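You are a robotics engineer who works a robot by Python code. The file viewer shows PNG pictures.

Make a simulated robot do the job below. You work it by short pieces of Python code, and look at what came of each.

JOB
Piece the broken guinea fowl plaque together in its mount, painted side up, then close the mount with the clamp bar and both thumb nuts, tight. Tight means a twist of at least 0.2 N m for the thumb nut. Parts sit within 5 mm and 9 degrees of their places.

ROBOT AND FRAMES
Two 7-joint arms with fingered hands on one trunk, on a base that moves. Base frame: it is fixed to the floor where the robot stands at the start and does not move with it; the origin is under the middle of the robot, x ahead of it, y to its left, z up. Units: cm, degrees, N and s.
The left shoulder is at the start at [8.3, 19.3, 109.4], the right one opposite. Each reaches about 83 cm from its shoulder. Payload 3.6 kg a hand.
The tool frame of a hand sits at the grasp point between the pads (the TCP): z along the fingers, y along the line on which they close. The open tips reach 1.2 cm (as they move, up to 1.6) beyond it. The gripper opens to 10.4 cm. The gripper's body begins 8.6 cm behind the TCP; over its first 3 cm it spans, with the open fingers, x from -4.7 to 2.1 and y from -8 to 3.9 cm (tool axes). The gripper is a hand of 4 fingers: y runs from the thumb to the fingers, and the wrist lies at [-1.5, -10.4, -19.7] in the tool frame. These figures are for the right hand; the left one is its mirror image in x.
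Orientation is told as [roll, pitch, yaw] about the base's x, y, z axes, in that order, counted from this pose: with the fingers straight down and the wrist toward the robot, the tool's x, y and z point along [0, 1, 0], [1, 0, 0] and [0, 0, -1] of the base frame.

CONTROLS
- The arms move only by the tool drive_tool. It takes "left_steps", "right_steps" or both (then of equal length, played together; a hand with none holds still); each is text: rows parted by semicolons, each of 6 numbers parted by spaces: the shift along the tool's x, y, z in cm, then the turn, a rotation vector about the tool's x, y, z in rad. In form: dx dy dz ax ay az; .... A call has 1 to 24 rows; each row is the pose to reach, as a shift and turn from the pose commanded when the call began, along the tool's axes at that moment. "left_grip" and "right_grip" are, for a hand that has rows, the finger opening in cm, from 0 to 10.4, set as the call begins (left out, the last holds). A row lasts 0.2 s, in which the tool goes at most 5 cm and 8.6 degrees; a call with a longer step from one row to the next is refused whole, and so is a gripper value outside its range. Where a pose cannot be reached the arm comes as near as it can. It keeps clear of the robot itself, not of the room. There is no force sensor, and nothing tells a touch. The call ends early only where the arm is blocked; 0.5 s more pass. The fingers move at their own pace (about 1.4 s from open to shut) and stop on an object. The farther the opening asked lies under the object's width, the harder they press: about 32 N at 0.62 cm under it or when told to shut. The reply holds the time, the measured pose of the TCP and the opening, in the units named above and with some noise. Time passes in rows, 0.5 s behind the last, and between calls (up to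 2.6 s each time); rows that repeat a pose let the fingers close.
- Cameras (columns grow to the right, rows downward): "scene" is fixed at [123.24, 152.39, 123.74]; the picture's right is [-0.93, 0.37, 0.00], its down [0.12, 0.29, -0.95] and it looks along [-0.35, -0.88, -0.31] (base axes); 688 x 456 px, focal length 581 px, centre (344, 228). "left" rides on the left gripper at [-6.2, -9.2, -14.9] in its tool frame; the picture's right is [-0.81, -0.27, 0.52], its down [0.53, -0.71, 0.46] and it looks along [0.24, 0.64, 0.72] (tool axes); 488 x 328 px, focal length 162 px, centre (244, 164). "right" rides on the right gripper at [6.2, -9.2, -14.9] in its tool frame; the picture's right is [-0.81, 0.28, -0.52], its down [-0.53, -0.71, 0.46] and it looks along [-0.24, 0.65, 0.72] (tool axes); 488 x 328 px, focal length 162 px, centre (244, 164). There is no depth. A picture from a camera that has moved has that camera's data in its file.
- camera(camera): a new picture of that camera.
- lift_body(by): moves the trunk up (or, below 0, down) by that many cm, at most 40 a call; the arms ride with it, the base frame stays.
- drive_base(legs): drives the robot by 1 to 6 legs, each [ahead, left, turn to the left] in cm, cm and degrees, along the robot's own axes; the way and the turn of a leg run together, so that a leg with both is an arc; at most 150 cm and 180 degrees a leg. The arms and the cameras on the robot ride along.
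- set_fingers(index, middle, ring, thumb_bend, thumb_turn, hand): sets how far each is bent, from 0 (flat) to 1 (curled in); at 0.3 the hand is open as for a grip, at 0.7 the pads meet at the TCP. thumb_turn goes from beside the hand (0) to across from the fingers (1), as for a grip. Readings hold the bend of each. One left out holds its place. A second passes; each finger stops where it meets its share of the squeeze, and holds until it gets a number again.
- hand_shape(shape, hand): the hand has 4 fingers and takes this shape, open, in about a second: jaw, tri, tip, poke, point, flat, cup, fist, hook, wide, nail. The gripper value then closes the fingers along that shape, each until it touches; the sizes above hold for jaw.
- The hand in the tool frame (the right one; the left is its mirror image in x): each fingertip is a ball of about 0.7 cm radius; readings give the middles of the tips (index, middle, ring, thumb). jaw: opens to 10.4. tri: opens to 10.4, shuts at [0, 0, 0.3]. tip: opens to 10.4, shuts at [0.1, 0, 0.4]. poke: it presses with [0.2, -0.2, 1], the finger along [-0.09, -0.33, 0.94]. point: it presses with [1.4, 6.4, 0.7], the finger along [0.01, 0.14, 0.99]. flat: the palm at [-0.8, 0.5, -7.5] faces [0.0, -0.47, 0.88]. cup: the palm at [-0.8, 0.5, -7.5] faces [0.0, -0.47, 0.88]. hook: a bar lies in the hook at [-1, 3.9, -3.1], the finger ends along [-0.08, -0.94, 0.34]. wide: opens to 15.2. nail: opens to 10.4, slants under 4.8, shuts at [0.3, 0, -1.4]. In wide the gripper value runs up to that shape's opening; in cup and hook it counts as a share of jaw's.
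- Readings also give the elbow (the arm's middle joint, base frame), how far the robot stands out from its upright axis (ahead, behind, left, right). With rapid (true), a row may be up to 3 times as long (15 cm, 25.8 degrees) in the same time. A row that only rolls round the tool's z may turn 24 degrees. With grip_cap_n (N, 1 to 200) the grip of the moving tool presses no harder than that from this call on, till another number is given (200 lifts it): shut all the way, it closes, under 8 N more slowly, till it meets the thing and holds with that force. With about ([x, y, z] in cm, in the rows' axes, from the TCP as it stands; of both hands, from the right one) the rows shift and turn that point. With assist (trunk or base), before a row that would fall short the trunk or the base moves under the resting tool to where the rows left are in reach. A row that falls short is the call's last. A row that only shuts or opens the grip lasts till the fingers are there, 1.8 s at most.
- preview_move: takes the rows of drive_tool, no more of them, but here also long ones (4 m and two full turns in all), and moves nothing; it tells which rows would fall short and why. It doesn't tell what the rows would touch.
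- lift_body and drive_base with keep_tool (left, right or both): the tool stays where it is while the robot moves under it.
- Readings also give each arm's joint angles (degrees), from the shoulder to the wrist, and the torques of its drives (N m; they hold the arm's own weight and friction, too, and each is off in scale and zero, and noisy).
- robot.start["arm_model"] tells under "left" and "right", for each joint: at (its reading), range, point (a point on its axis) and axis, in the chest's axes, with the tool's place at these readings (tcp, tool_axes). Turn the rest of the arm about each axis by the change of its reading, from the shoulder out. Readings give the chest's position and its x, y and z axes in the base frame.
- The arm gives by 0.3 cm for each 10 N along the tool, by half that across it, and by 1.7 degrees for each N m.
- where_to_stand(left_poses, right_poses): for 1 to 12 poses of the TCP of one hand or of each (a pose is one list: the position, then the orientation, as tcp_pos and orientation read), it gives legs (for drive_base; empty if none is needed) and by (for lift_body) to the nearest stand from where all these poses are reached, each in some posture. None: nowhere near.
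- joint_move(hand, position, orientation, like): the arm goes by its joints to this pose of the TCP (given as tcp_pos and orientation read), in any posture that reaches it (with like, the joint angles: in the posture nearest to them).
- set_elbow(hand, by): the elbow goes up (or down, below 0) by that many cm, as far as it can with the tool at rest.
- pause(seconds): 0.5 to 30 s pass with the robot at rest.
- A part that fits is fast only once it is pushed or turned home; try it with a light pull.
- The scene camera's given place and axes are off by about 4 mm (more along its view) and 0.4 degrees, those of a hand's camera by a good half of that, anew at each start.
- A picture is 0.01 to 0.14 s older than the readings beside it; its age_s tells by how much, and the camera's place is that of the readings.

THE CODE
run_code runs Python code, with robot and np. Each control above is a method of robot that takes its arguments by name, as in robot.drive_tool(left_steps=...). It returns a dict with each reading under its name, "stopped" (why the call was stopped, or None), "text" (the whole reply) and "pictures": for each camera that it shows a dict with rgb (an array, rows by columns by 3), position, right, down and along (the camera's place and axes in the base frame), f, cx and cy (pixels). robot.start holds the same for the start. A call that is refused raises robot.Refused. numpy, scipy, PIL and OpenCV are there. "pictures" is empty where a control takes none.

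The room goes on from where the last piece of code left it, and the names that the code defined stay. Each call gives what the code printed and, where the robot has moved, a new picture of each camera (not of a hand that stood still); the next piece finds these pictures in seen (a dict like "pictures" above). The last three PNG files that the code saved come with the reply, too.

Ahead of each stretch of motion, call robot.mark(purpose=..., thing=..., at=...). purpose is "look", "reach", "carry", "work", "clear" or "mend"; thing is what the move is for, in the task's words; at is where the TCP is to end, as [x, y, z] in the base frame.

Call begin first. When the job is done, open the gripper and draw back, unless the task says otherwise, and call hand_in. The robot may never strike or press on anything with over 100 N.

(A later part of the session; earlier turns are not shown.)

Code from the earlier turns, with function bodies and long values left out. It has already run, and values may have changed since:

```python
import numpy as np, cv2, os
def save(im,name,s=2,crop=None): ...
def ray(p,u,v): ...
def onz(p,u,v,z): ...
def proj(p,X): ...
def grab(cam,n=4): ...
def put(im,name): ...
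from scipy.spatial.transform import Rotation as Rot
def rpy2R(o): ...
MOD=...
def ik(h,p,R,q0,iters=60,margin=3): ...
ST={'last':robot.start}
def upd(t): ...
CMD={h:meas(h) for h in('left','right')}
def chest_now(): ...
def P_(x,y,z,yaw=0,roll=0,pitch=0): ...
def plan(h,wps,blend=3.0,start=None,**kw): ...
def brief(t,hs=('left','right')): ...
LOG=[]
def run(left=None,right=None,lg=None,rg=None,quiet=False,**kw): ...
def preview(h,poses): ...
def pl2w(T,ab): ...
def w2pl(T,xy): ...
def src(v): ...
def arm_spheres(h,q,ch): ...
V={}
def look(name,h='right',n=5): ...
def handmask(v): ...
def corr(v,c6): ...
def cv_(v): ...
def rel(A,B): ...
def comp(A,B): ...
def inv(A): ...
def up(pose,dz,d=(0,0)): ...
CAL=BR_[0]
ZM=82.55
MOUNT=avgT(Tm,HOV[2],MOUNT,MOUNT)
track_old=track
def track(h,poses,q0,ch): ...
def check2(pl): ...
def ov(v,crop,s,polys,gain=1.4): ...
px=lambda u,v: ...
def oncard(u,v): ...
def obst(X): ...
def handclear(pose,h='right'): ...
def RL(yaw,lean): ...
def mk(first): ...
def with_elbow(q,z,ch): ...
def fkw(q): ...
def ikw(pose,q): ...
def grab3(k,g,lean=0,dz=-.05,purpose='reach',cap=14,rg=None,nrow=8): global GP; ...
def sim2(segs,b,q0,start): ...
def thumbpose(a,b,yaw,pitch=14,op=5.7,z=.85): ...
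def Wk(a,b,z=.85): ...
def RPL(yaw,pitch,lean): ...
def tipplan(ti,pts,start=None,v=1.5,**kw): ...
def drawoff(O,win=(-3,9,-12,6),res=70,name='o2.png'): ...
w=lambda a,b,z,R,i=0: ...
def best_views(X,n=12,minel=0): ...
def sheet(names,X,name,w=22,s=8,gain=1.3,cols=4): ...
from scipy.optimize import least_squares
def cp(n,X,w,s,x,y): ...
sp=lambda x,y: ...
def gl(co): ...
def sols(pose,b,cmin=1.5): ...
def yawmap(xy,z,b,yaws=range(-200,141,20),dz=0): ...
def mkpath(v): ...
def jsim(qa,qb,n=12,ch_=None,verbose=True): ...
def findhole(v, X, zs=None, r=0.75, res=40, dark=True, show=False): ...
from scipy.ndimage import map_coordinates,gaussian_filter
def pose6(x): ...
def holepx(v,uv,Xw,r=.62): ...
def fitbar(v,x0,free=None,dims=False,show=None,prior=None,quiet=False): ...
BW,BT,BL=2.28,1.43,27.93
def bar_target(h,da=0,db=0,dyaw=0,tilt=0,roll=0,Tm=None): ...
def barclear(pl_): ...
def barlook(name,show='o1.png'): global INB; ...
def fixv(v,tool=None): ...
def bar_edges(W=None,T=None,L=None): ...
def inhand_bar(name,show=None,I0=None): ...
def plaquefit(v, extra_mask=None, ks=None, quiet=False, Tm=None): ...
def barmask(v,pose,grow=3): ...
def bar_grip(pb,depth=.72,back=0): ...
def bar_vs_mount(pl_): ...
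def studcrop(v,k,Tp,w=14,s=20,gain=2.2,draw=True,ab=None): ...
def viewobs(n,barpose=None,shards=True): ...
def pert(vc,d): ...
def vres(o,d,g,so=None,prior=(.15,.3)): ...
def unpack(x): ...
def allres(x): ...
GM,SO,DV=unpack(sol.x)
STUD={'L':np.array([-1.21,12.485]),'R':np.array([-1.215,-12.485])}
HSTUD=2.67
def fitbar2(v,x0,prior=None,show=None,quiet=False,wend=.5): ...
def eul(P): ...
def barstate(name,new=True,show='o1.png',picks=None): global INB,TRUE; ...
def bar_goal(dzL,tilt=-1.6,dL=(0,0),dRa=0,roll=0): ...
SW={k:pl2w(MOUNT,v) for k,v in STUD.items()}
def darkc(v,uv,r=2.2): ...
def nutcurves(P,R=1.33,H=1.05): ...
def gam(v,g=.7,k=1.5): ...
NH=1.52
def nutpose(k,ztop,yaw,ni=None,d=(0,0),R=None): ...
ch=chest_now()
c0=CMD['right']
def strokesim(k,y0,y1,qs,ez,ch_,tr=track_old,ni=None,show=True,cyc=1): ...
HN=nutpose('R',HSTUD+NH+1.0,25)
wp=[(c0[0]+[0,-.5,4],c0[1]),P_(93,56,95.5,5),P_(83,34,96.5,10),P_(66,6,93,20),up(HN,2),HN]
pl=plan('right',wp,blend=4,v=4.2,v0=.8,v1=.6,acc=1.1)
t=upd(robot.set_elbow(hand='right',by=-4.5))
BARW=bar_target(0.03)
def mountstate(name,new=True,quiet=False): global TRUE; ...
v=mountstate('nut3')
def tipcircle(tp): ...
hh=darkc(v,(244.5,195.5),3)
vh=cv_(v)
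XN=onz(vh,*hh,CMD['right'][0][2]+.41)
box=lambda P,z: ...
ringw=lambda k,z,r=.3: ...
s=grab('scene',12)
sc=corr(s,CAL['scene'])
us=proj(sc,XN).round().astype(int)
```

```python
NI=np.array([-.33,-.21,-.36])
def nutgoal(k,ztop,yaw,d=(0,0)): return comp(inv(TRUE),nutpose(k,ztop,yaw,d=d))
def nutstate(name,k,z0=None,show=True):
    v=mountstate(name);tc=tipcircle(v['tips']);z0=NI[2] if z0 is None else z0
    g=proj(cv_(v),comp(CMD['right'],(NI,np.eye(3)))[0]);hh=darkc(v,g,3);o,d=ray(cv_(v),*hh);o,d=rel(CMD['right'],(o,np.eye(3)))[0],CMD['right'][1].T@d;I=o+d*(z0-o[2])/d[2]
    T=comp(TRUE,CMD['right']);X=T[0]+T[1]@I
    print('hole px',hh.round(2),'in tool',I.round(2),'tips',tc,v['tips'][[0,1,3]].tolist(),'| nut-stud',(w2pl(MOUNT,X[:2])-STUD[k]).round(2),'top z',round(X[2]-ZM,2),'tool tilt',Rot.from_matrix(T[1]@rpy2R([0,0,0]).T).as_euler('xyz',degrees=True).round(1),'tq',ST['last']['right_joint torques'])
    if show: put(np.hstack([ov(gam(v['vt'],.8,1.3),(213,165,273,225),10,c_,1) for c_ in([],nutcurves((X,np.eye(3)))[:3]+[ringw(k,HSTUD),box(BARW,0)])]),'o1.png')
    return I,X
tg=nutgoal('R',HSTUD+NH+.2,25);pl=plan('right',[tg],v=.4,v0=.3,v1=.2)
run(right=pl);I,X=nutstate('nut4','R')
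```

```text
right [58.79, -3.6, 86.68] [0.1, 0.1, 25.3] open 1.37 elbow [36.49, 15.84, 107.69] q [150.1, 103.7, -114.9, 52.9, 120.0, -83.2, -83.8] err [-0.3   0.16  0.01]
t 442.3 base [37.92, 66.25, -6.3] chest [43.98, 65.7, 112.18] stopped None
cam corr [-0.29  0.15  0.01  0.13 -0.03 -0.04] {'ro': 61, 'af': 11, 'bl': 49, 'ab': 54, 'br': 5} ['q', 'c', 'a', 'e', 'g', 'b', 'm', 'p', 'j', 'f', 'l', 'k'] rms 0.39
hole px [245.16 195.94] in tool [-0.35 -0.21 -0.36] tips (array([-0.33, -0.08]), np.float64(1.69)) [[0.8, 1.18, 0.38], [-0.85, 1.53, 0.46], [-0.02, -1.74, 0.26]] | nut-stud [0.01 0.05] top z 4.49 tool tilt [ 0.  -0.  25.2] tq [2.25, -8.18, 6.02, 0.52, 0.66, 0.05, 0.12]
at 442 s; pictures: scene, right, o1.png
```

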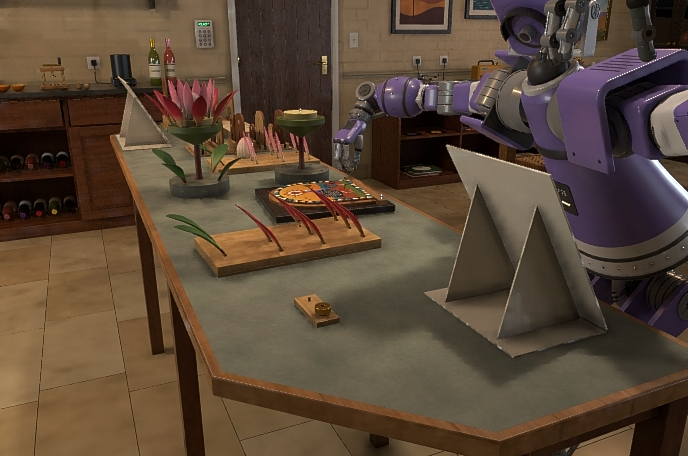

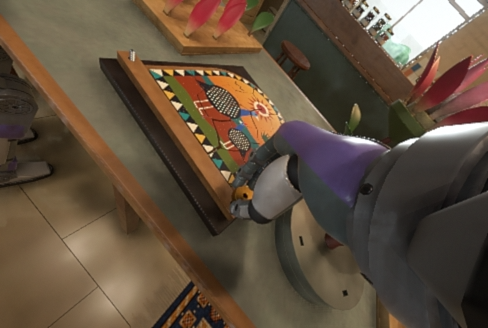

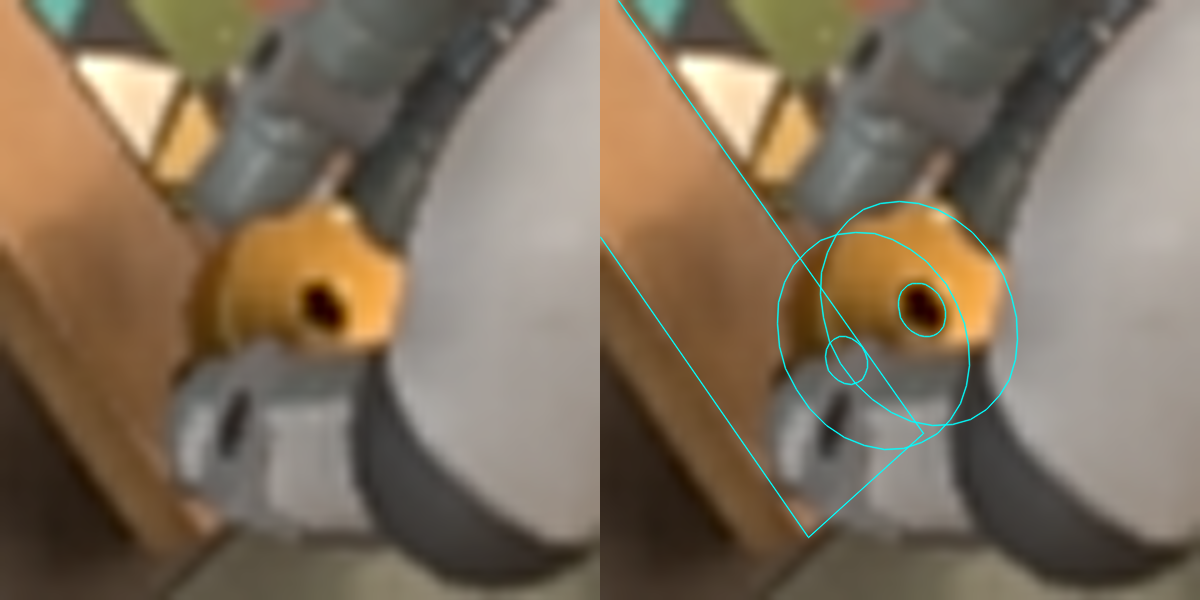

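```python
NI=np.array([-.35,-.21,-.36])
pl=[nutgoal('R',z,25) for z in(4.3,4.1,3.9)]
run(right=pl);I,X=nutstate('nut5','R')
```

```text
right [59.03, -3.67, 86.38] [0.0, 0.0, 25.3] open 1.39 elbow [36.73, 16.17, 107.85] q [150.3, 103.2, -116.4, 51.9, 121.2, -82.6, -84.8] err [-0.04  0.14  0.3 ]
t 443.3 base [37.92, 66.25, -6.3] chest [43.96, 65.74, 112.18] stopped None
cam corr [-0.19  0.05  0.24  0.08 -0.16  0.16] {'ro': 30, 'af': 12, 'bl': 37, 'ab': 54, 'br': 5} ['a', 'g', 'b', 'f', 'l', 'k'] rms 0.43
hole px [245.25 196.03] in tool [-0.36 -0.21 -0.36] tips (array([-0.37, -0.09]), np.float64(1.69)) [[0.9, 1.02, 0.35], [-0.87, 1.52, 0.26], [-0.02, -1.74, 0.26]] | nut-stud [ 0.15 -0.08] top z 4.16 tool tilt [-0.1 -0.1 25.2] tq [0.52, -7.79, 3.97, 0.36, 0.37, 0.23, 0.02]
at 443 s; pictures: scene, right, o1.png
```

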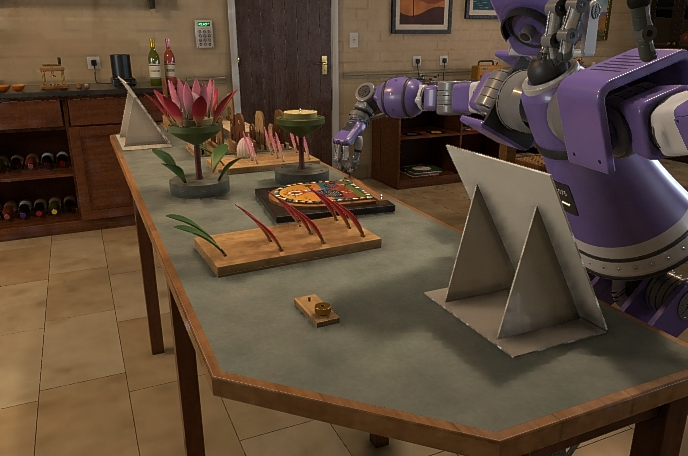

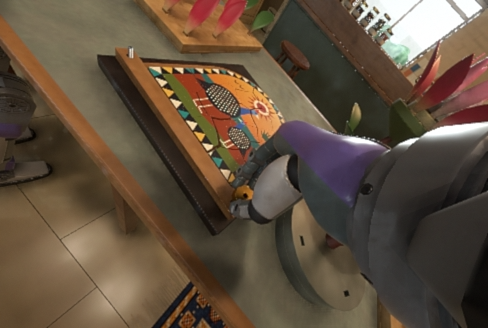

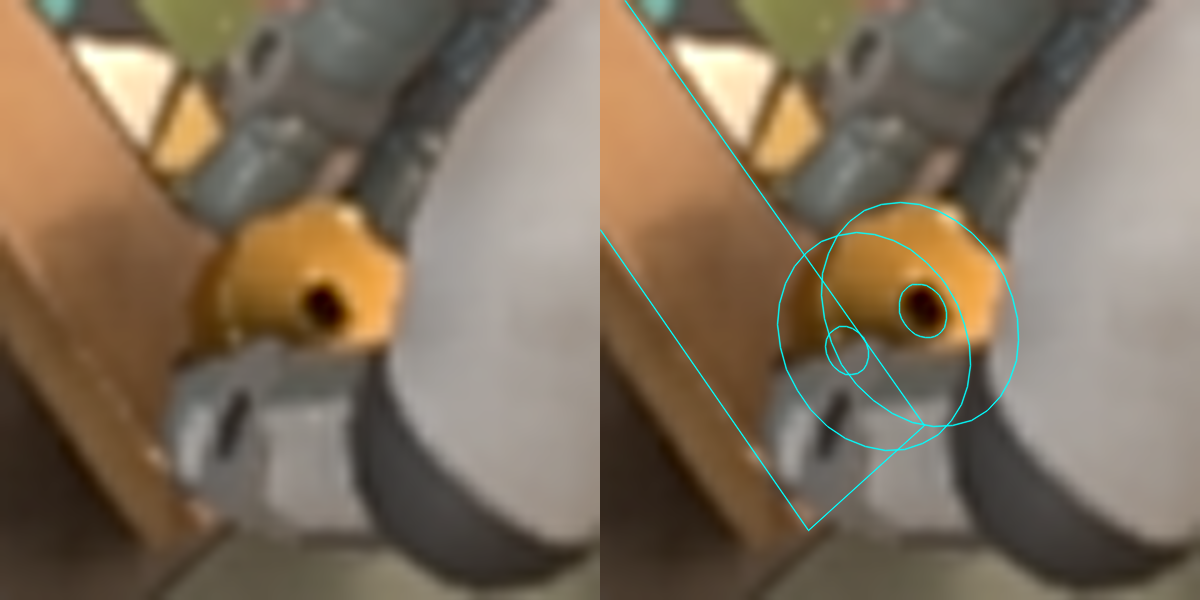

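```python
T4=V['nut4']['TRUE']
def ngoal(k,z,yaw,d=(0,0),T=None): return comp(inv(T or T4),nutpose(k,z,yaw,d=d))
ys=np.r_[22,np.arange(15,-66,-8.)];pl=[ngoal('R',3.95,y,(.06,-.03)) for y in ys]
qn=ST['last']['right_joint angles'];ch=chest_now();print(len(pl),check2(pl),preview('right',pl).split('\n')[0])
robot.mark(purpose='work',thing='first thumb nut: screw it down',at=pl[-1][0].round(1).tolist())
run(right=pl);I,X=nutstate('nut6','R')
```

```text
ikerr 0.02 {'table': 6.9, 'mount': 3.3, 'A': 5.4, 'B': 22.1, 'petals': 27.0, 'card': 17.0} [102. 116. -90.  99.  63. -47.  59.] min|q6| 31.0
ikerr 0.0 {'table': 6.9, 'mount': 3.3, 'A': 5.4, 'B': 22.1, 'petals': 27.0, 'card': 17.0} [ 129.  117. -103.   99.   58.  -58.   51.] min|q6| 49.0
12 5.4 every row is in reach
right [59.27, -4.19, 86.33] [0.1, -0.4, -65.1] open 1.26 elbow [28.41, 19.21, 108.88] q [130.2, 117.7, -103.9, 99.8, 56.8, -57.9, 50.9] err [-0.23  0.1   0.2 ]
t 446.2 base [37.92, 66.25, -6.3] chest [43.9, 65.67, 112.57] stopped None
cam corr [-0.28  0.22  0.14 -0.54 -0.35 -0.05] {'ro': 75, 'af': 13, 'an': 22, 'br': 47} ['q', 'g', 'b', 'm', 'i', 'n', 'h', 'p', 'f', 'l', 'k'] rms 0.7
hole px [245.65 196.15] in tool [-0.41 -0.2  -0.36] tips (array([-0.33, -0.23]), np.float64(1.71)) [[0.83, 1.03, 0.4], [-0.78, 1.42, 0.34], [0.0, -1.91, 0.31]] | nut-stud [ 0.1  -0.16] top z 4.18 tool tilt [  0.   -0.7 -65. ] tq [-1.39, -1.96, 6.83, -0.68, -0.43, 0.25, -0.01]
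at 446 s; pictures: scene, right, o1.png
```

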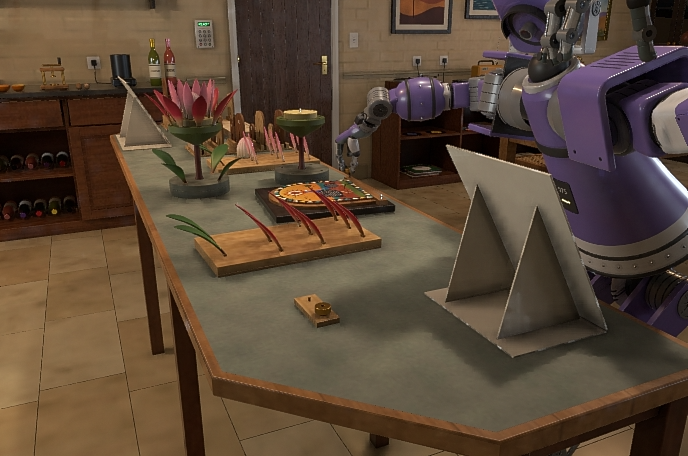

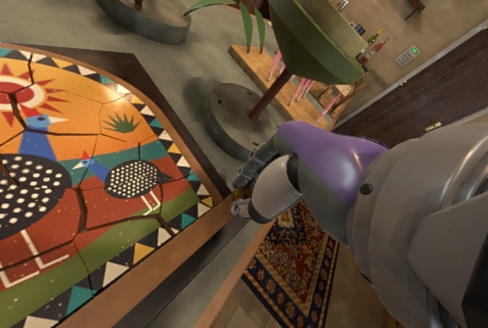

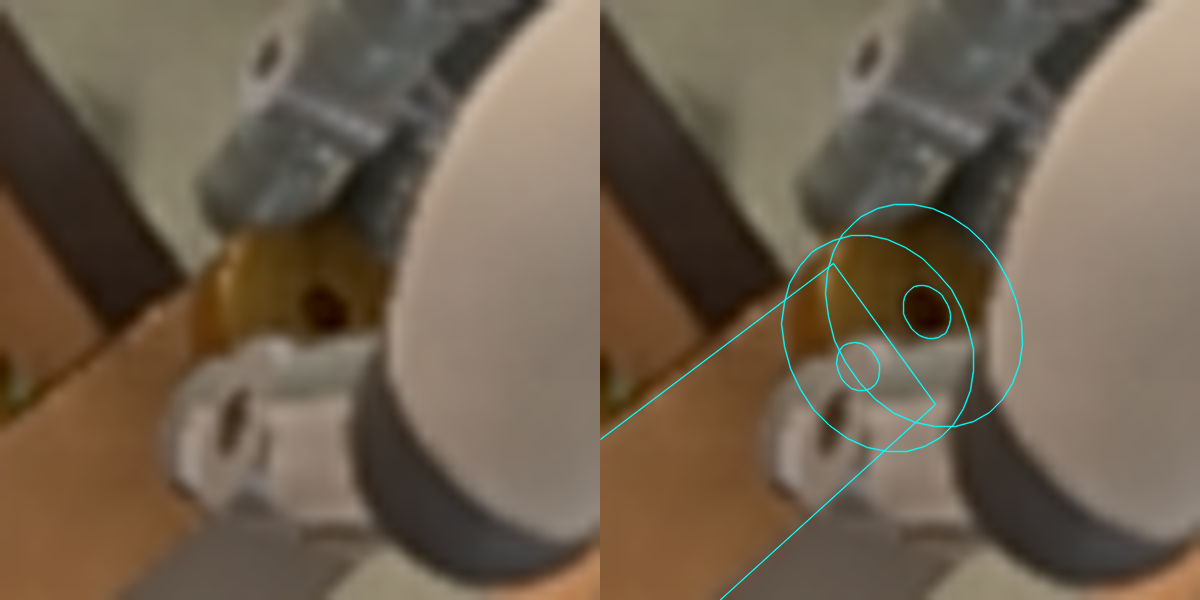

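```python
def resid(name):
    v=V[name];m=barmask(v,BARW,5);cv2.circle(m,(243,195),17,1,-1);hm0=globals()['barmask'];globals()['barmask']=lambda *a:m
    try: o=viewobs(name,BARW)
    finally: globals()['barmask']=hm0
    s=least_squares(lambda d:vres(o,d,GM,SO,prior=(.25,.35)),np.zeros(6),loss='soft_l1');i=0
    for k,e in o['E'].items(): print(k,np.round(np.percentile(s.fun[i:i+len(e)]*.3*max(1,np.sqrt(len(e)/6)),[10,50,90]),2));i+=len(e)
    for j in o['S']: print(j,(s.fun[i:i+2]*.15).round(2),end=' ');i+=2
    print();return o
o=resid('nut6');v=V['nut6']
put(ov(gam(v['vt'],.8,1.3),(60,60,330,328),4,[box(BARW,0),ringw('R',HSTUD)]+[[np.r_[pl2w(MOUNT,np.array(p)),ZM-GM['st']] for p in((-4.48,14.49),(-4.48,-14.49),(12,-14.49))]],1),'o1.png')
s=grab('scene',16);V['s_n6']=s;sc=corr(s,CAL['scene']);us=proj(sc,X).round().astype(int)
put(np.hstack([ov(gam(sc),(us[0]-18,us[1]-16,us[0]+18,us[1]+20),18,c_,1) for c_ in([],nutcurves((X,np.eye(3)))+[ringw('R',1.46),box(BARW,0)])]),'o2.png')
```

```text
ro [-0.06  0.12  0.23]
af [-0.31 -0.17  0.06]
an [-0.49 -0.11  0.05]
br [-0.2  -0.01  0.1 ]
q [ 0.27 -0.05] g [-0.63  0.1 ] b [0.08 0.14] m [-0.2   0.16] i [-0.07  0.13] n [-0.03 -0.11] h [-0.33 -0.28] p [-0.17  0.45] f [ 0.23 -0.65] l [ 0.08 -0.23] k [0.26 0.23]
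at 446 s; pictures: o1.png, o2.png
```

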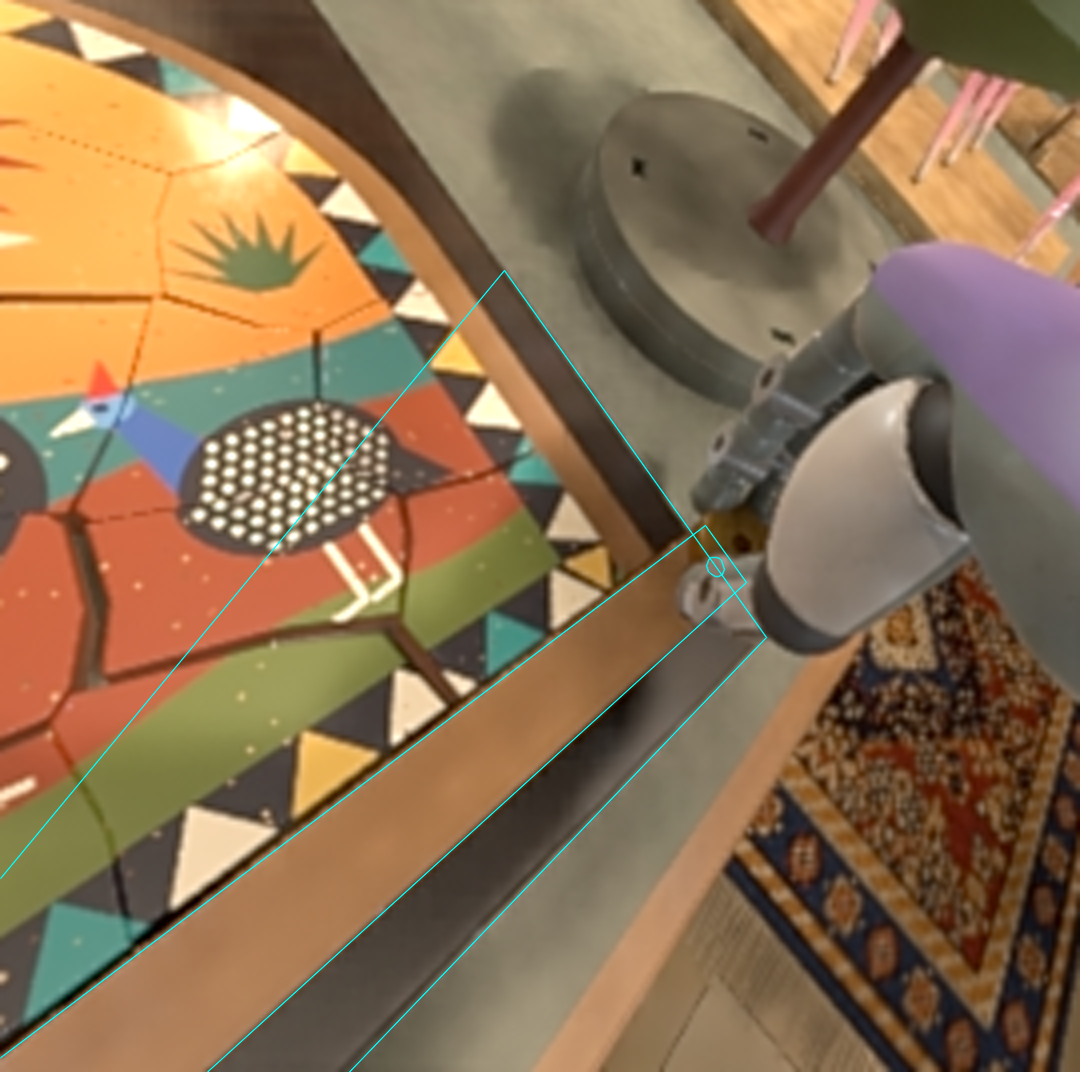

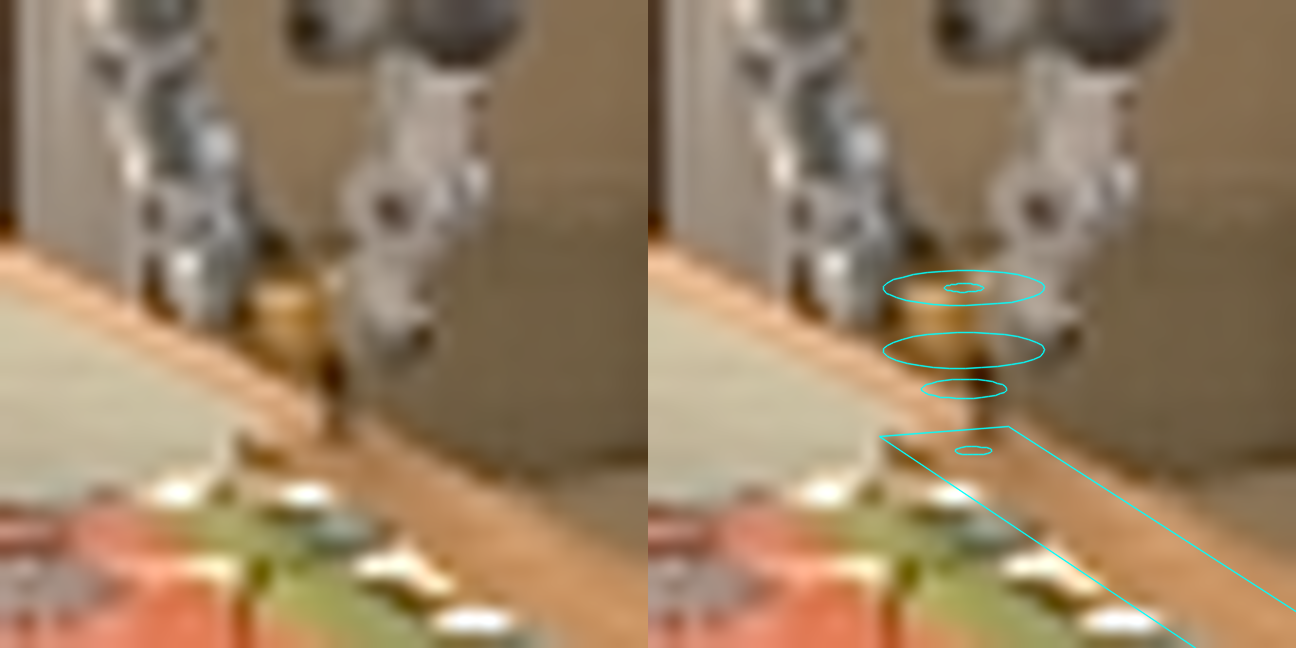

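```python
NI=np.array([-.37,-.21,-.36])
ys=np.arange(-72,-153,-8.);pl=[ngoal('R',3.95,y,np.array([-.03,.08])*min(1,(i+1)/3)) for i,y in enumerate(ys)]
qn=ST['last']['right_joint angles'];ch=chest_now();print(len(pl),check2(pl),preview('right',pl).split('\n')[0])
run(right=pl);I,X=nutstate('nut7','R')
```

```text
ikerr 0.02 {'table': 6.9, 'mount': 3.3, 'A': 3.5, 'B': 17.7, 'petals': 26.7, 'card': 17.1} [ 109.   91.  -88.   75.   65. -103.  129.] min|q6| 58.0
ikerr 0.0 {'table': 6.9, 'mount': 3.3, 'A': 3.5, 'B': 17.7, 'petals': 26.7, 'card': 17.1} [ 133.   91. -112.   75.   64. -104.  129.] min|q6| 62.0
11 3.5 every row is in reach
right [58.86, -4.49, 86.19] [0.1, 0.0, -152.0] open 1.41 elbow [42.05, 15.09, 110.72] q [127.3, 91.2, -105.3, 76.1, 64.0, -104.3, 129.0] err [-0.13  0.07  0.06]
t 448.8 base [37.92, 66.25, -6.3] chest [44.0, 65.73, 112.22] stopped None
cam corr [-0.17  0.11  0.1  -0.04  0.05 -0.18] {} ['n', 'f', 'k'] rms 0.37
hole px [245.22 195.78] in tool [-0.35 -0.19 -0.36] tips (array([-0.29, -0.14]), np.float64(1.73)) [[0.89, 1.12, 0.4], [-0.91, 1.47, 0.39], [0.07, -1.83, 0.27]] | nut-stud [0.07 0.01] top z 4.05 tool tilt [   0.1   -0.2 -152.1] tq [5.76, -1.54, 6.16, -0.48, -0.69, -0.2, 0.04]
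at 449 s; pictures: scene, right, o1.png
```

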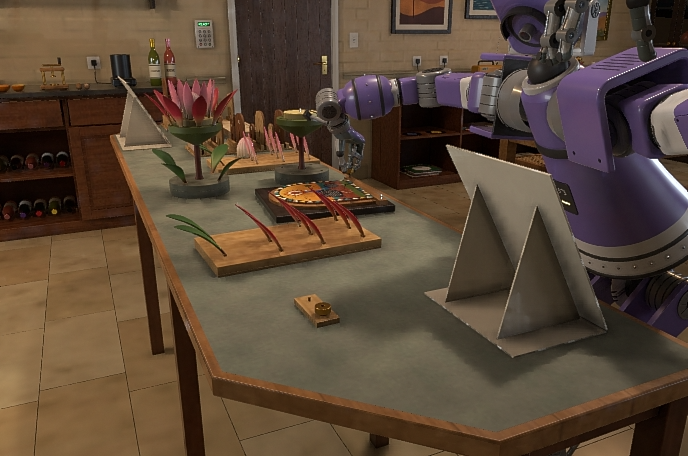

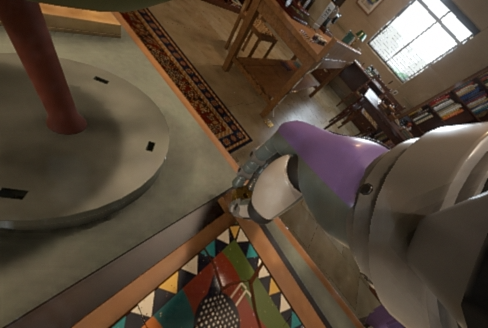

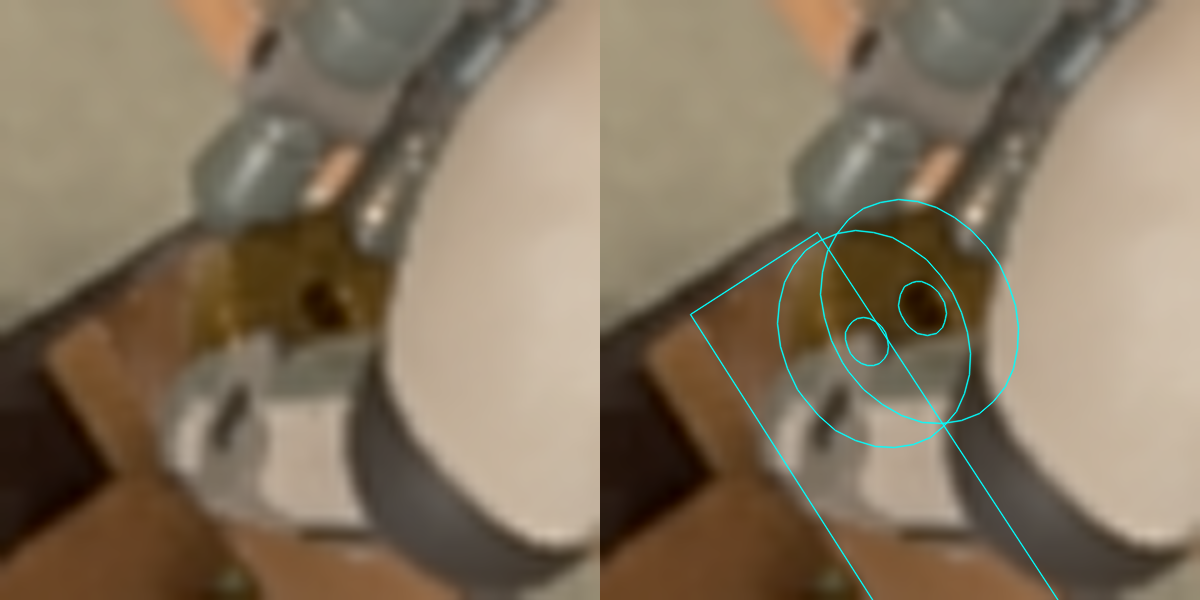

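```python
pl=[ngoal('R',z,-152,(-.03,.08)) for z in(4.15,4.33)]
run(right=pl);I,X=nutstate('nut8','R')
```

```text
right [58.87, -4.48, 86.59] [0.0, 0.1, -151.8] open 1.41 elbow [41.83, 14.98, 110.72] q [127.5, 91.4, -104.9, 76.4, 63.6, -104.8, 128.7] err [-0.12  0.08  0.08]
t 449.5 base [37.92, 66.25, -6.3] chest [44.0, 65.74, 112.22] stopped None
cam corr [-0.16  0.16  0.04 -0.06  0.01  0.04] {} ['n', 'f', 'k'] rms 0.36
hole px [245.19 195.59] in tool [-0.34 -0.17 -0.36] tips (array([-0.29, -0.14]), np.float64(1.73)) [[0.89, 1.12, 0.4], [-0.91, 1.47, 0.39], [0.07, -1.83, 0.27]] | nut-stud [ 0.08 -0.01] top z 4.37 tool tilt [   0.2   -0.1 -151.9] tq [5.94, -0.76, 6.2, -0.75, -0.64, -0.36, 0.05]
at 450 s; pictures: scene, right, o1.png
```

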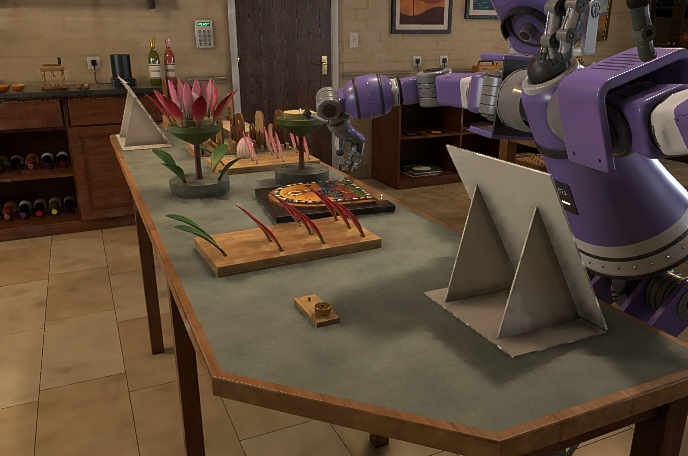

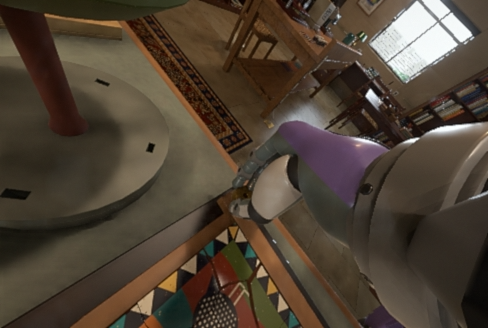

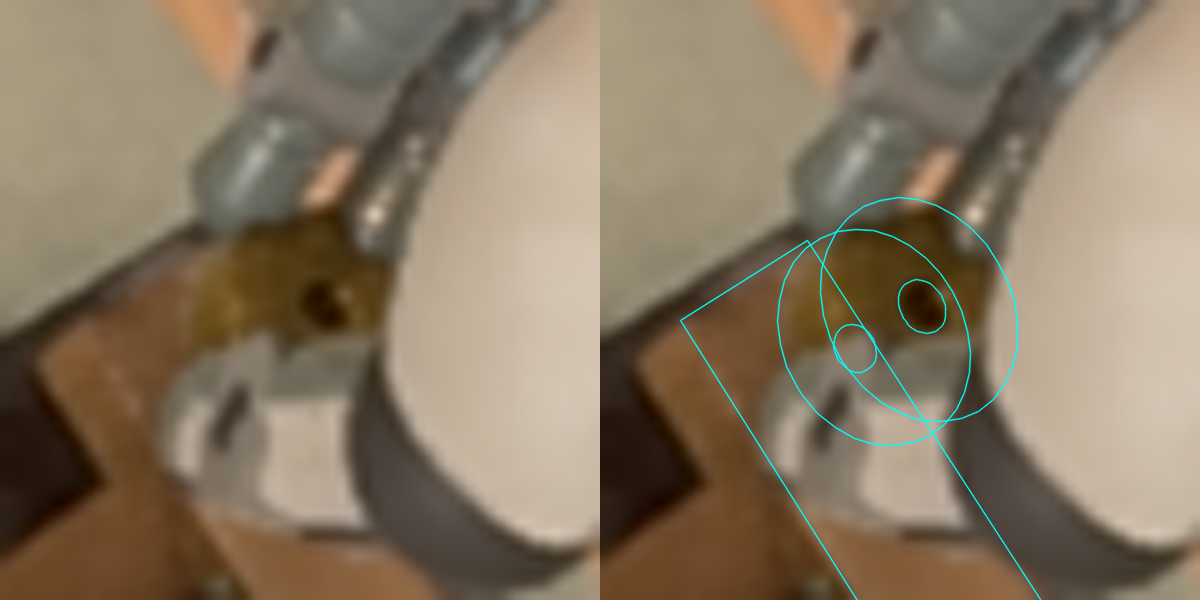

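```python
pl=[ngoal('R',z,-152,(-.03,.08)) for z in(4.1,3.9,3.7,3.55)]
run(right=pl);I,X=nutstate('nut9','R')
```

```text
right [58.77, -4.55, 85.68] [0.0, 0.1, -151.8] open 1.41 elbow [42.01, 14.88, 110.45] q [126.5, 91.2, -105.5, 76.1, 64.2, -103.5, 129.3] err [-0.22  0.01 -0.05]
t 450.8 base [37.92, 66.25, -6.3] chest [44.0, 65.74, 112.22] stopped None
cam corr [-0.22  0.18  0.04 -0.1   0.03  0.02] {} ['n', 'f', 'k'] rms 0.41
hole px [245.76 195.6 ] in tool [-0.4  -0.13 -0.36] tips (array([-0.39, -0.16]), np.float64(1.71)) [[0.9, 0.96, 0.34], [-0.91, 1.47, 0.39], [0.03, -1.81, 0.22]] | nut-stud [-0.06  0.04] top z 3.58 tool tilt [   0.2   -0.2 -151.9] tq [5.8, -1.51, 6.36, -0.86, -0.67, -0.32, 0.03]
at 451 s; pictures: scene, right, o1.png
```

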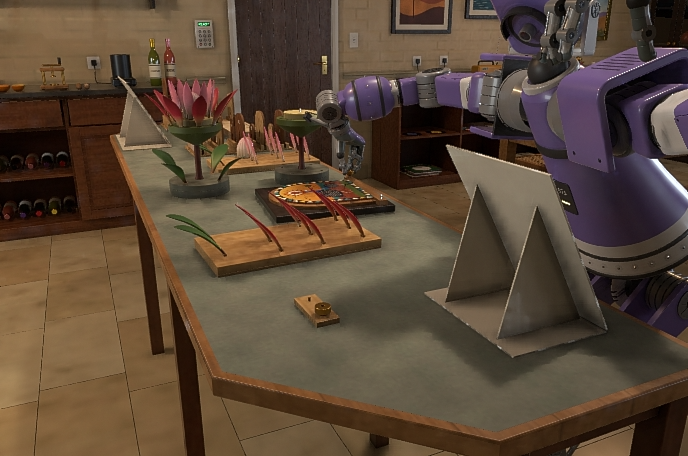

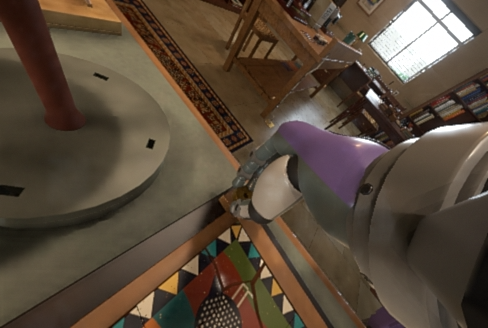

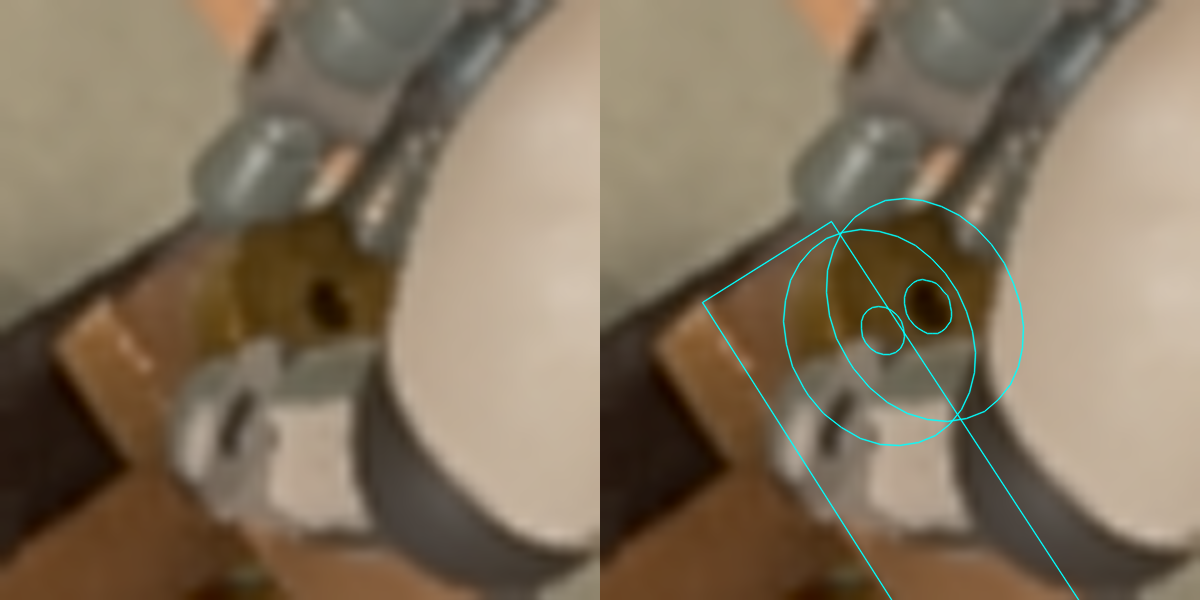

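```python
pl=[ngoal('R',z,-152,(-.03,.08)) for z in(3.35,3.2)]
run(right=pl);I,X=nutstate('nut10','R')
```

```text
right [58.88, -4.42, 85.54] [0.0, 0.1, -151.8] open 1.41 elbow [42.06, 15.18, 110.46] q [126.2, 91.0, -105.7, 75.9, 64.4, -103.0, 129.5] err [-0.11  0.14  0.16]
t 451.3 base [37.92, 66.25, -6.3] chest [44.01, 65.74, 112.22] stopped None
cam corr [-0.23  0.11  0.11  0.01  0.03  0.02] {} ['n', 'f', 'k'] rms 0.39
hole px [245.73 195.48] in tool [-0.4  -0.12 -0.36] tips (array([-0.39, -0.16]), np.float64(1.71)) [[0.9, 0.96, 0.34], [-0.91, 1.47, 0.39], [0.03, -1.81, 0.22]] | nut-stud [-0.07 -0.02] top z 3.31 tool tilt [   0.1   -0.1 -151.9] tq [5.18, -1.18, 5.79, -1.0, -0.59, -0.28, 0.07]
at 451 s; pictures: scene, o1.png
```

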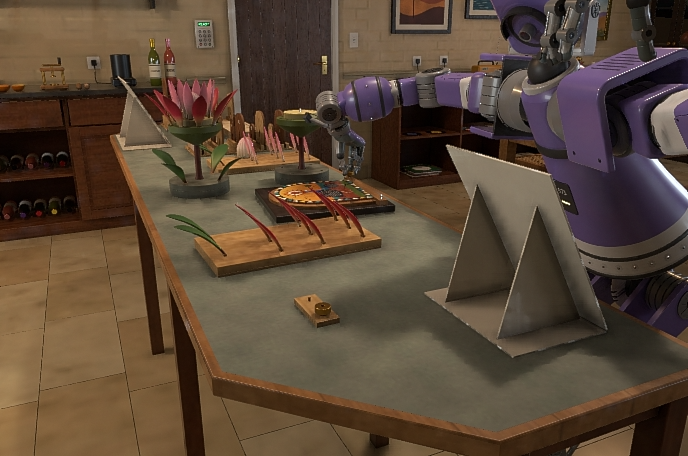

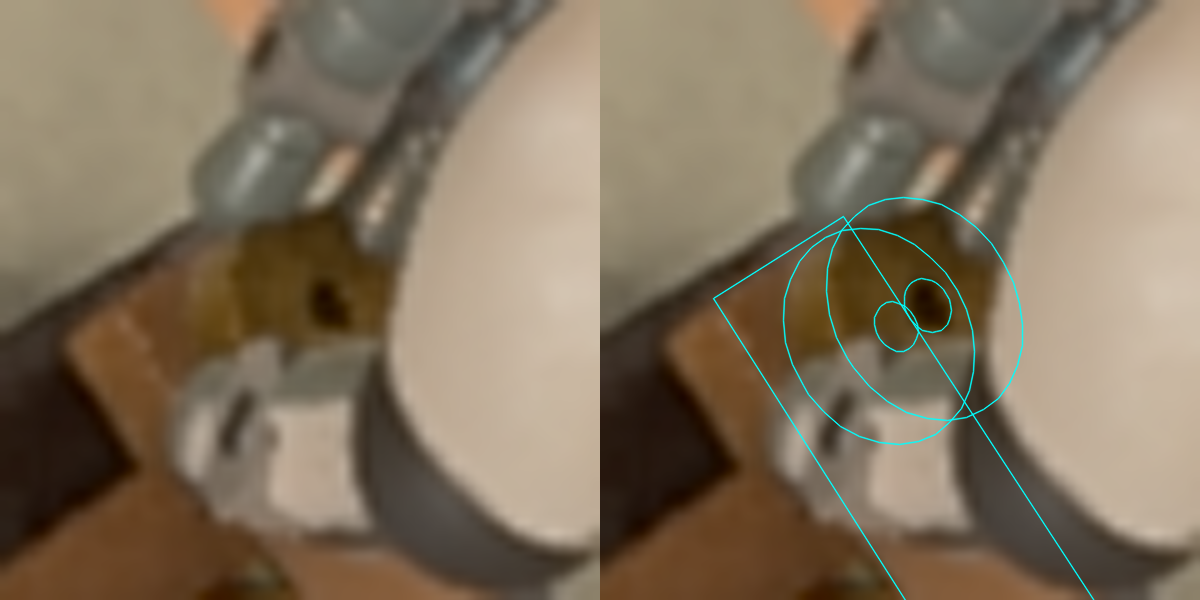

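```python
def smooth_yaws(y0,y1,vmax=22,a0=8,acc=7):
    D=abs(y1-y0);n=2
    while True:
        s=np.array([min(vmax,a0+acc*i,a0+acc*(n-1-i)) for i in range(n)],float)
        if s.sum()>=D: break
        n+=1
    return y0+np.sign(y1-y0)*np.cumsum(s*D/s.sum())
NI0=NI.copy();NC=np.array([0.0,-.1,-.42]);ys=smooth_yaws(-152,25);print(ys.round())
def gpose_n(k,z,y,ni,d=(0,0),T=None): return comp(inv(T or T4),nutpose(k,z,y,ni=ni,d=d))
pl=[gpose_n('R',3.35,-152,NI0,(-.03,.08))]+[gpose_n('R',3.35,y,NI0+(NC-NI0)*min(1,(i+1)/2),(-.02,.06)) for i,y in enumerate(ys)]
qn=ST['last']['right_joint angles'];ch=chest_now();print(len(pl),check2(pl),preview('right',pl).split('\n')[0])
robot.mark(purpose='work',thing='first thumb nut: screw it down',at=pl[-1][0].round(1).tolist())
try: run(right=pl,rg=3.7)
except robot.Refused as e: print('refused',e)
```

```text
[-144. -129. -107.  -85.  -64.  -42.  -20.    2.   17.   25.]
ikerr 0.02 {'table': 6.3, 'mount': 2.7, 'A': 3.4, 'B': 17.5, 'petals': 26.5, 'card': 17.0} [108.  99. -97.  49. 143. -75. -93.] min|q6| 34.0
ikerr 0.01 {'table': 6.3, 'mount': 2.7, 'A': 3.4, 'B': 17.5, 'petals': 26.5, 'card': 17.0} [ 143.  101. -117.   49.  128.  -80.  -88.] min|q6| 44.0
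11 3.4 every row is in reach
right [58.96, -3.92, 85.63] [0.1, -0.1, 25.1] open 3.83 elbow [37.04, 15.98, 109.55] q [144.2, 101.1, -119.5, 49.4, 129.0, -78.8, -88.9] err [-0.14  0.19  0.16]
t 454.2 base [37.92, 66.25, -6.3] chest [43.81, 65.7, 113.22] stopped None
at 454 s; pictures: scene, right
```

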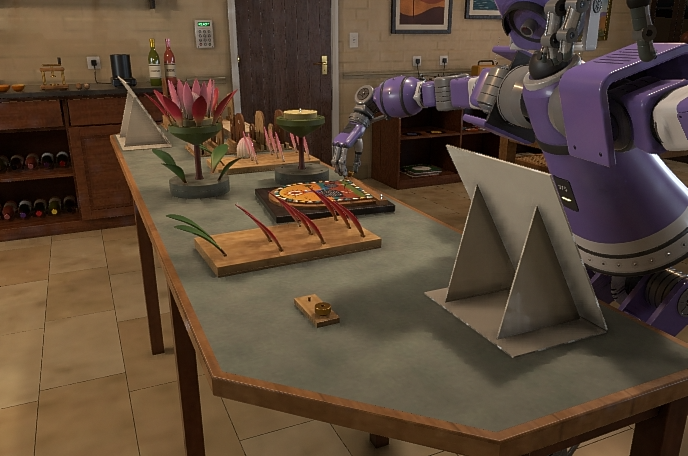

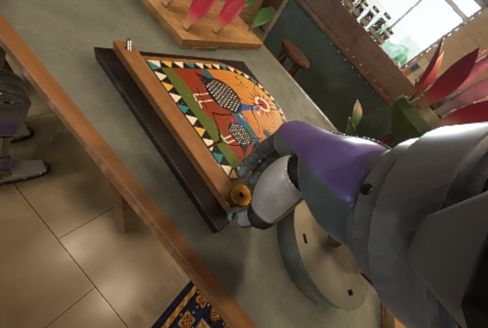

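```python
def fitnut(v,k,z0=3.3,show='o1.png',fitxy=True,R_=1.31):
    vt=v['vt'];im=gaussian_filter(src(v).astype(float),(.4,.4,0));x=np.r_[0,0,z0];hm=handmask(v)
    C=lambda x:np.r_[pl2w(MOUNT,STUD[k]+x[:2]),ZM+x[2]]
    hh=darkc(v,proj(vt,C(x)),3);zs=np.arange(2.4,4.6,.005);uv=proj(vt,np.c_[np.tile(pl2w(MOUNT,STUD[k]),(len(zs),1)),ZM+zs]);e=np.linalg.norm(uv-hh,axis=1);i=e.argmin()
    print('hole px',hh.round(2),'-> top z on the stud axis',zs[i].round(2),'miss px',e[i].round(2))
    X=C(np.r_[0,0,zs[i]]);u_=hh.round().astype(int)
    if show: put(np.hstack([ov(gam(vt,.8,1.3),(u_[0]-25,u_[1]-25,u_[0]+25,u_[1]+25),12,c_,1) for c_ in([],nutcurves((X,np.eye(3)))[:3]+[ringw(k,HSTUD),box(BARW,0)])]),show)
    print('in tool',rel(comp(v['TRUE'],v['tool']),(X,np.eye(3)))[0].round(2));return zs[i]
v=mountstate('nut11');fitnut(v,'R');print(ST['last']['right_fingertips'],ST['last']['right_joint torques'])
s=grab('scene',16);V['s_n11']=s;sc=corr(s,CAL['scene']);us=proj(sc,np.r_[SW['R'],ZM+3]).round().astype(int);put(ov(gam(sc),(us[0]-18,us[1]-16,us[0]+18,us[1]+16),24,[],1),'o2.png')
r_=robot.camera(camera='right');print(r_.keys())
```

```text
cam corr [-0.22  0.07  0.01  0.11 -0.33  0.12] {'ro': 60, 'af': 13, 'bl': 50, 'ab': 54} ['q', 'c', 'a', 'e', 'g', 'b', 'j', 'f', 'l', 'k'] rms 0.46
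hole px [241.29 195.05] -> top z on the stud axis 3.13 miss px 0.11
in tool [ 0.07 -0.23 -0.14]
[[0.78, 2.5, 0.36], [-0.83, 2.49, 0.39], [-2.56, -0.79, -5.47], [0.0, -2.72, 0.37]] [1.72, -6.99, 5.29, -0.72, 0.66, 0.0, 0.12]
dict_keys(['stopped', 'text', 'taken', 'pictures'])
at 454 s; pictures: o1.png, o2.png
```

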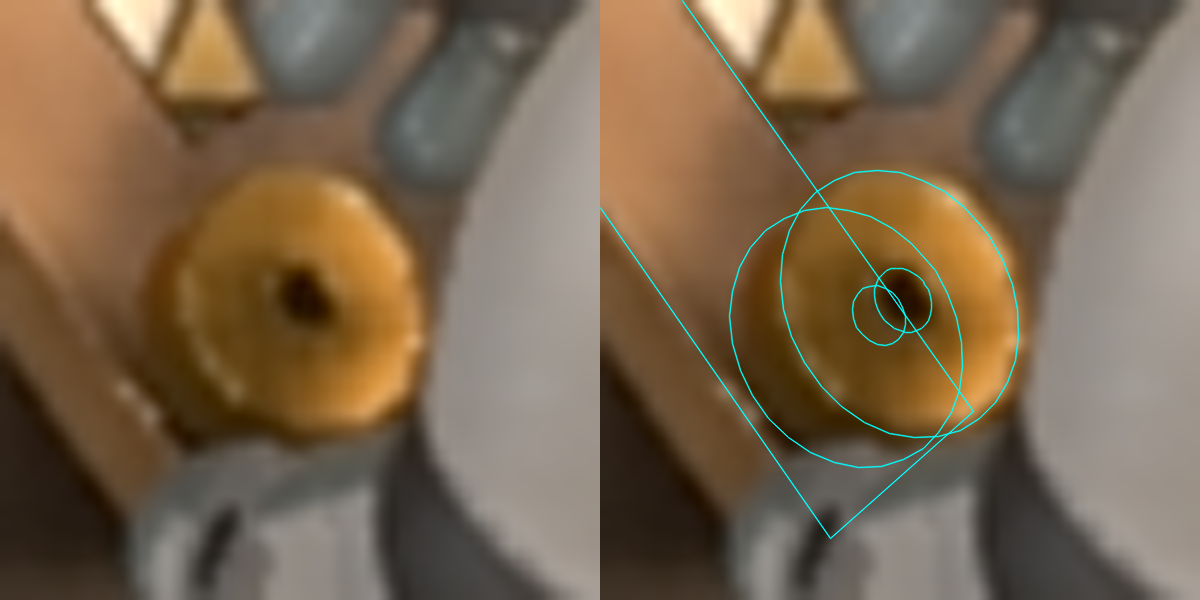

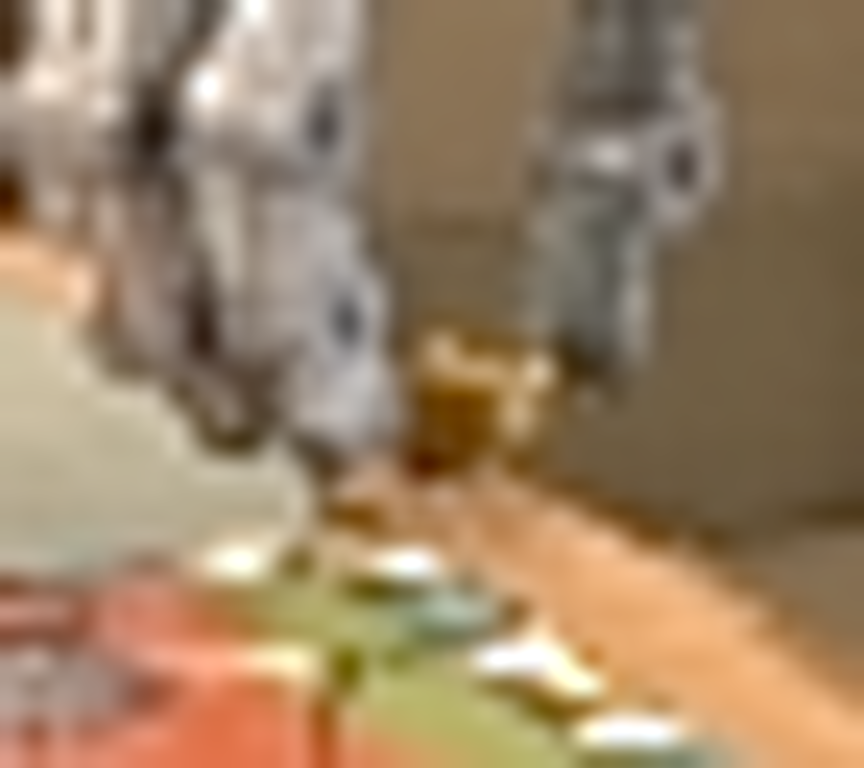

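```python
def Tlocal(T,k):
    X=np.r_[SW[k],ZM+3];return (T[0]+T[1]@X-X,np.eye(3))
print([Tlocal(V[n]['TRUE'],'R')[0].round(2) for n in('nut3','nut4','nut7','nut8','nut9','nut11')])
TR=(np.mean([Tlocal(V[n]['TRUE'],'R')[0] for n in('nut4','nut7','nut8','nut9','nut11')],0),np.eye(3));print(TR[0])
def stroke(k,z0,z1,y0,y1,T,cap=14,hold=3,vmax=16,close=True):
    g0=gpose_n(k,z0,y0,NC,T=T)
    if close: run(right=[g0],quiet=True);run(right=[g0]*hold,rg=0,grip_cap_n=cap,quiet=True);print('closed',ST['last']['right_opening'],ST['last']['right_fingertips'],ST['last']['right_joint torques'],ST['last']['time'])
    ys=smooth_yaws(y0,y1,vmax,6,6);pl=[gpose_n(k,z0+(z1-z0)*(y-y0)/(y1-y0),y,NC,T=T) for y in ys]
    t=run(right=pl);print('tips',t['right_opening'],t['right_fingertips'],'tq',t['right_joint torques']);return t
stroke('R',3.1,3.0,25,-150,TR)
NI=NC.copy();I,X=nutstate('nut12','R')
```

```text
[array([-0.3 ,  0.12, -0.09]), array([-0.29,  0.18,  0.01]), array([-0.18,  0.13,  0.11]), array([-0.17,  0.13,  0.04]), array([-0.23,  0.15,  0.04]), array([-0.12,  0.12,  0.07])]
[-0.2   0.14  0.06]
closed 1.97 [[0.86, 1.64, 0.38], [-0.85, 1.4, 0.41], [-2.49, -0.69, -6.04], [0.05, -1.91, 0.25]] [1.1, -6.19, 4.93, -0.63, 0.53, -0.55, 0.16] 456.4
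right [58.74, -4.05, 85.14] [0.1, -0.3, -150.1] open 1.78 elbow [41.98, 15.09, 111.01] q [115.3, 91.9, -96.5, 78.4, 64.3, -101.7, 130.0] err [-0.12  0.17  0.07]
t 459.4 base [37.92, 66.25, -6.3] chest [43.89, 65.71, 112.63] stopped None
tips 1.78 [[0.87, 1.47, 0.39], [-0.97, 1.23, 0.24], [-2.45, -0.45, -6.49], [0.0, -1.82, 0.17]] tq [4.98, 2.5, 6.29, -1.23, -0.94, 0.45, 0.24]
cam corr [-0.27  0.34  0.1   0.13  0.05  0.81] {} ['n', 'k'] rms 0.88
hole px [242.87 193.28] in tool [ 0.05 -0.1  -0.42] tips (array([ 0.14, -0.1 ]), np.float64(1.73)) [[0.87, 1.47, 0.39], [-0.97, 1.23, 0.24], [0.0, -1.82, 0.17]] | nut-stud [-0.07  0.02] top z 3.06 tool tilt [  -0.1    0.  -149.2] tq [4.98, 2.5, 6.29, -1.23, -0.94, 0.45, 0.24]
at 459 s; pictures: scene, right, o1.png
```

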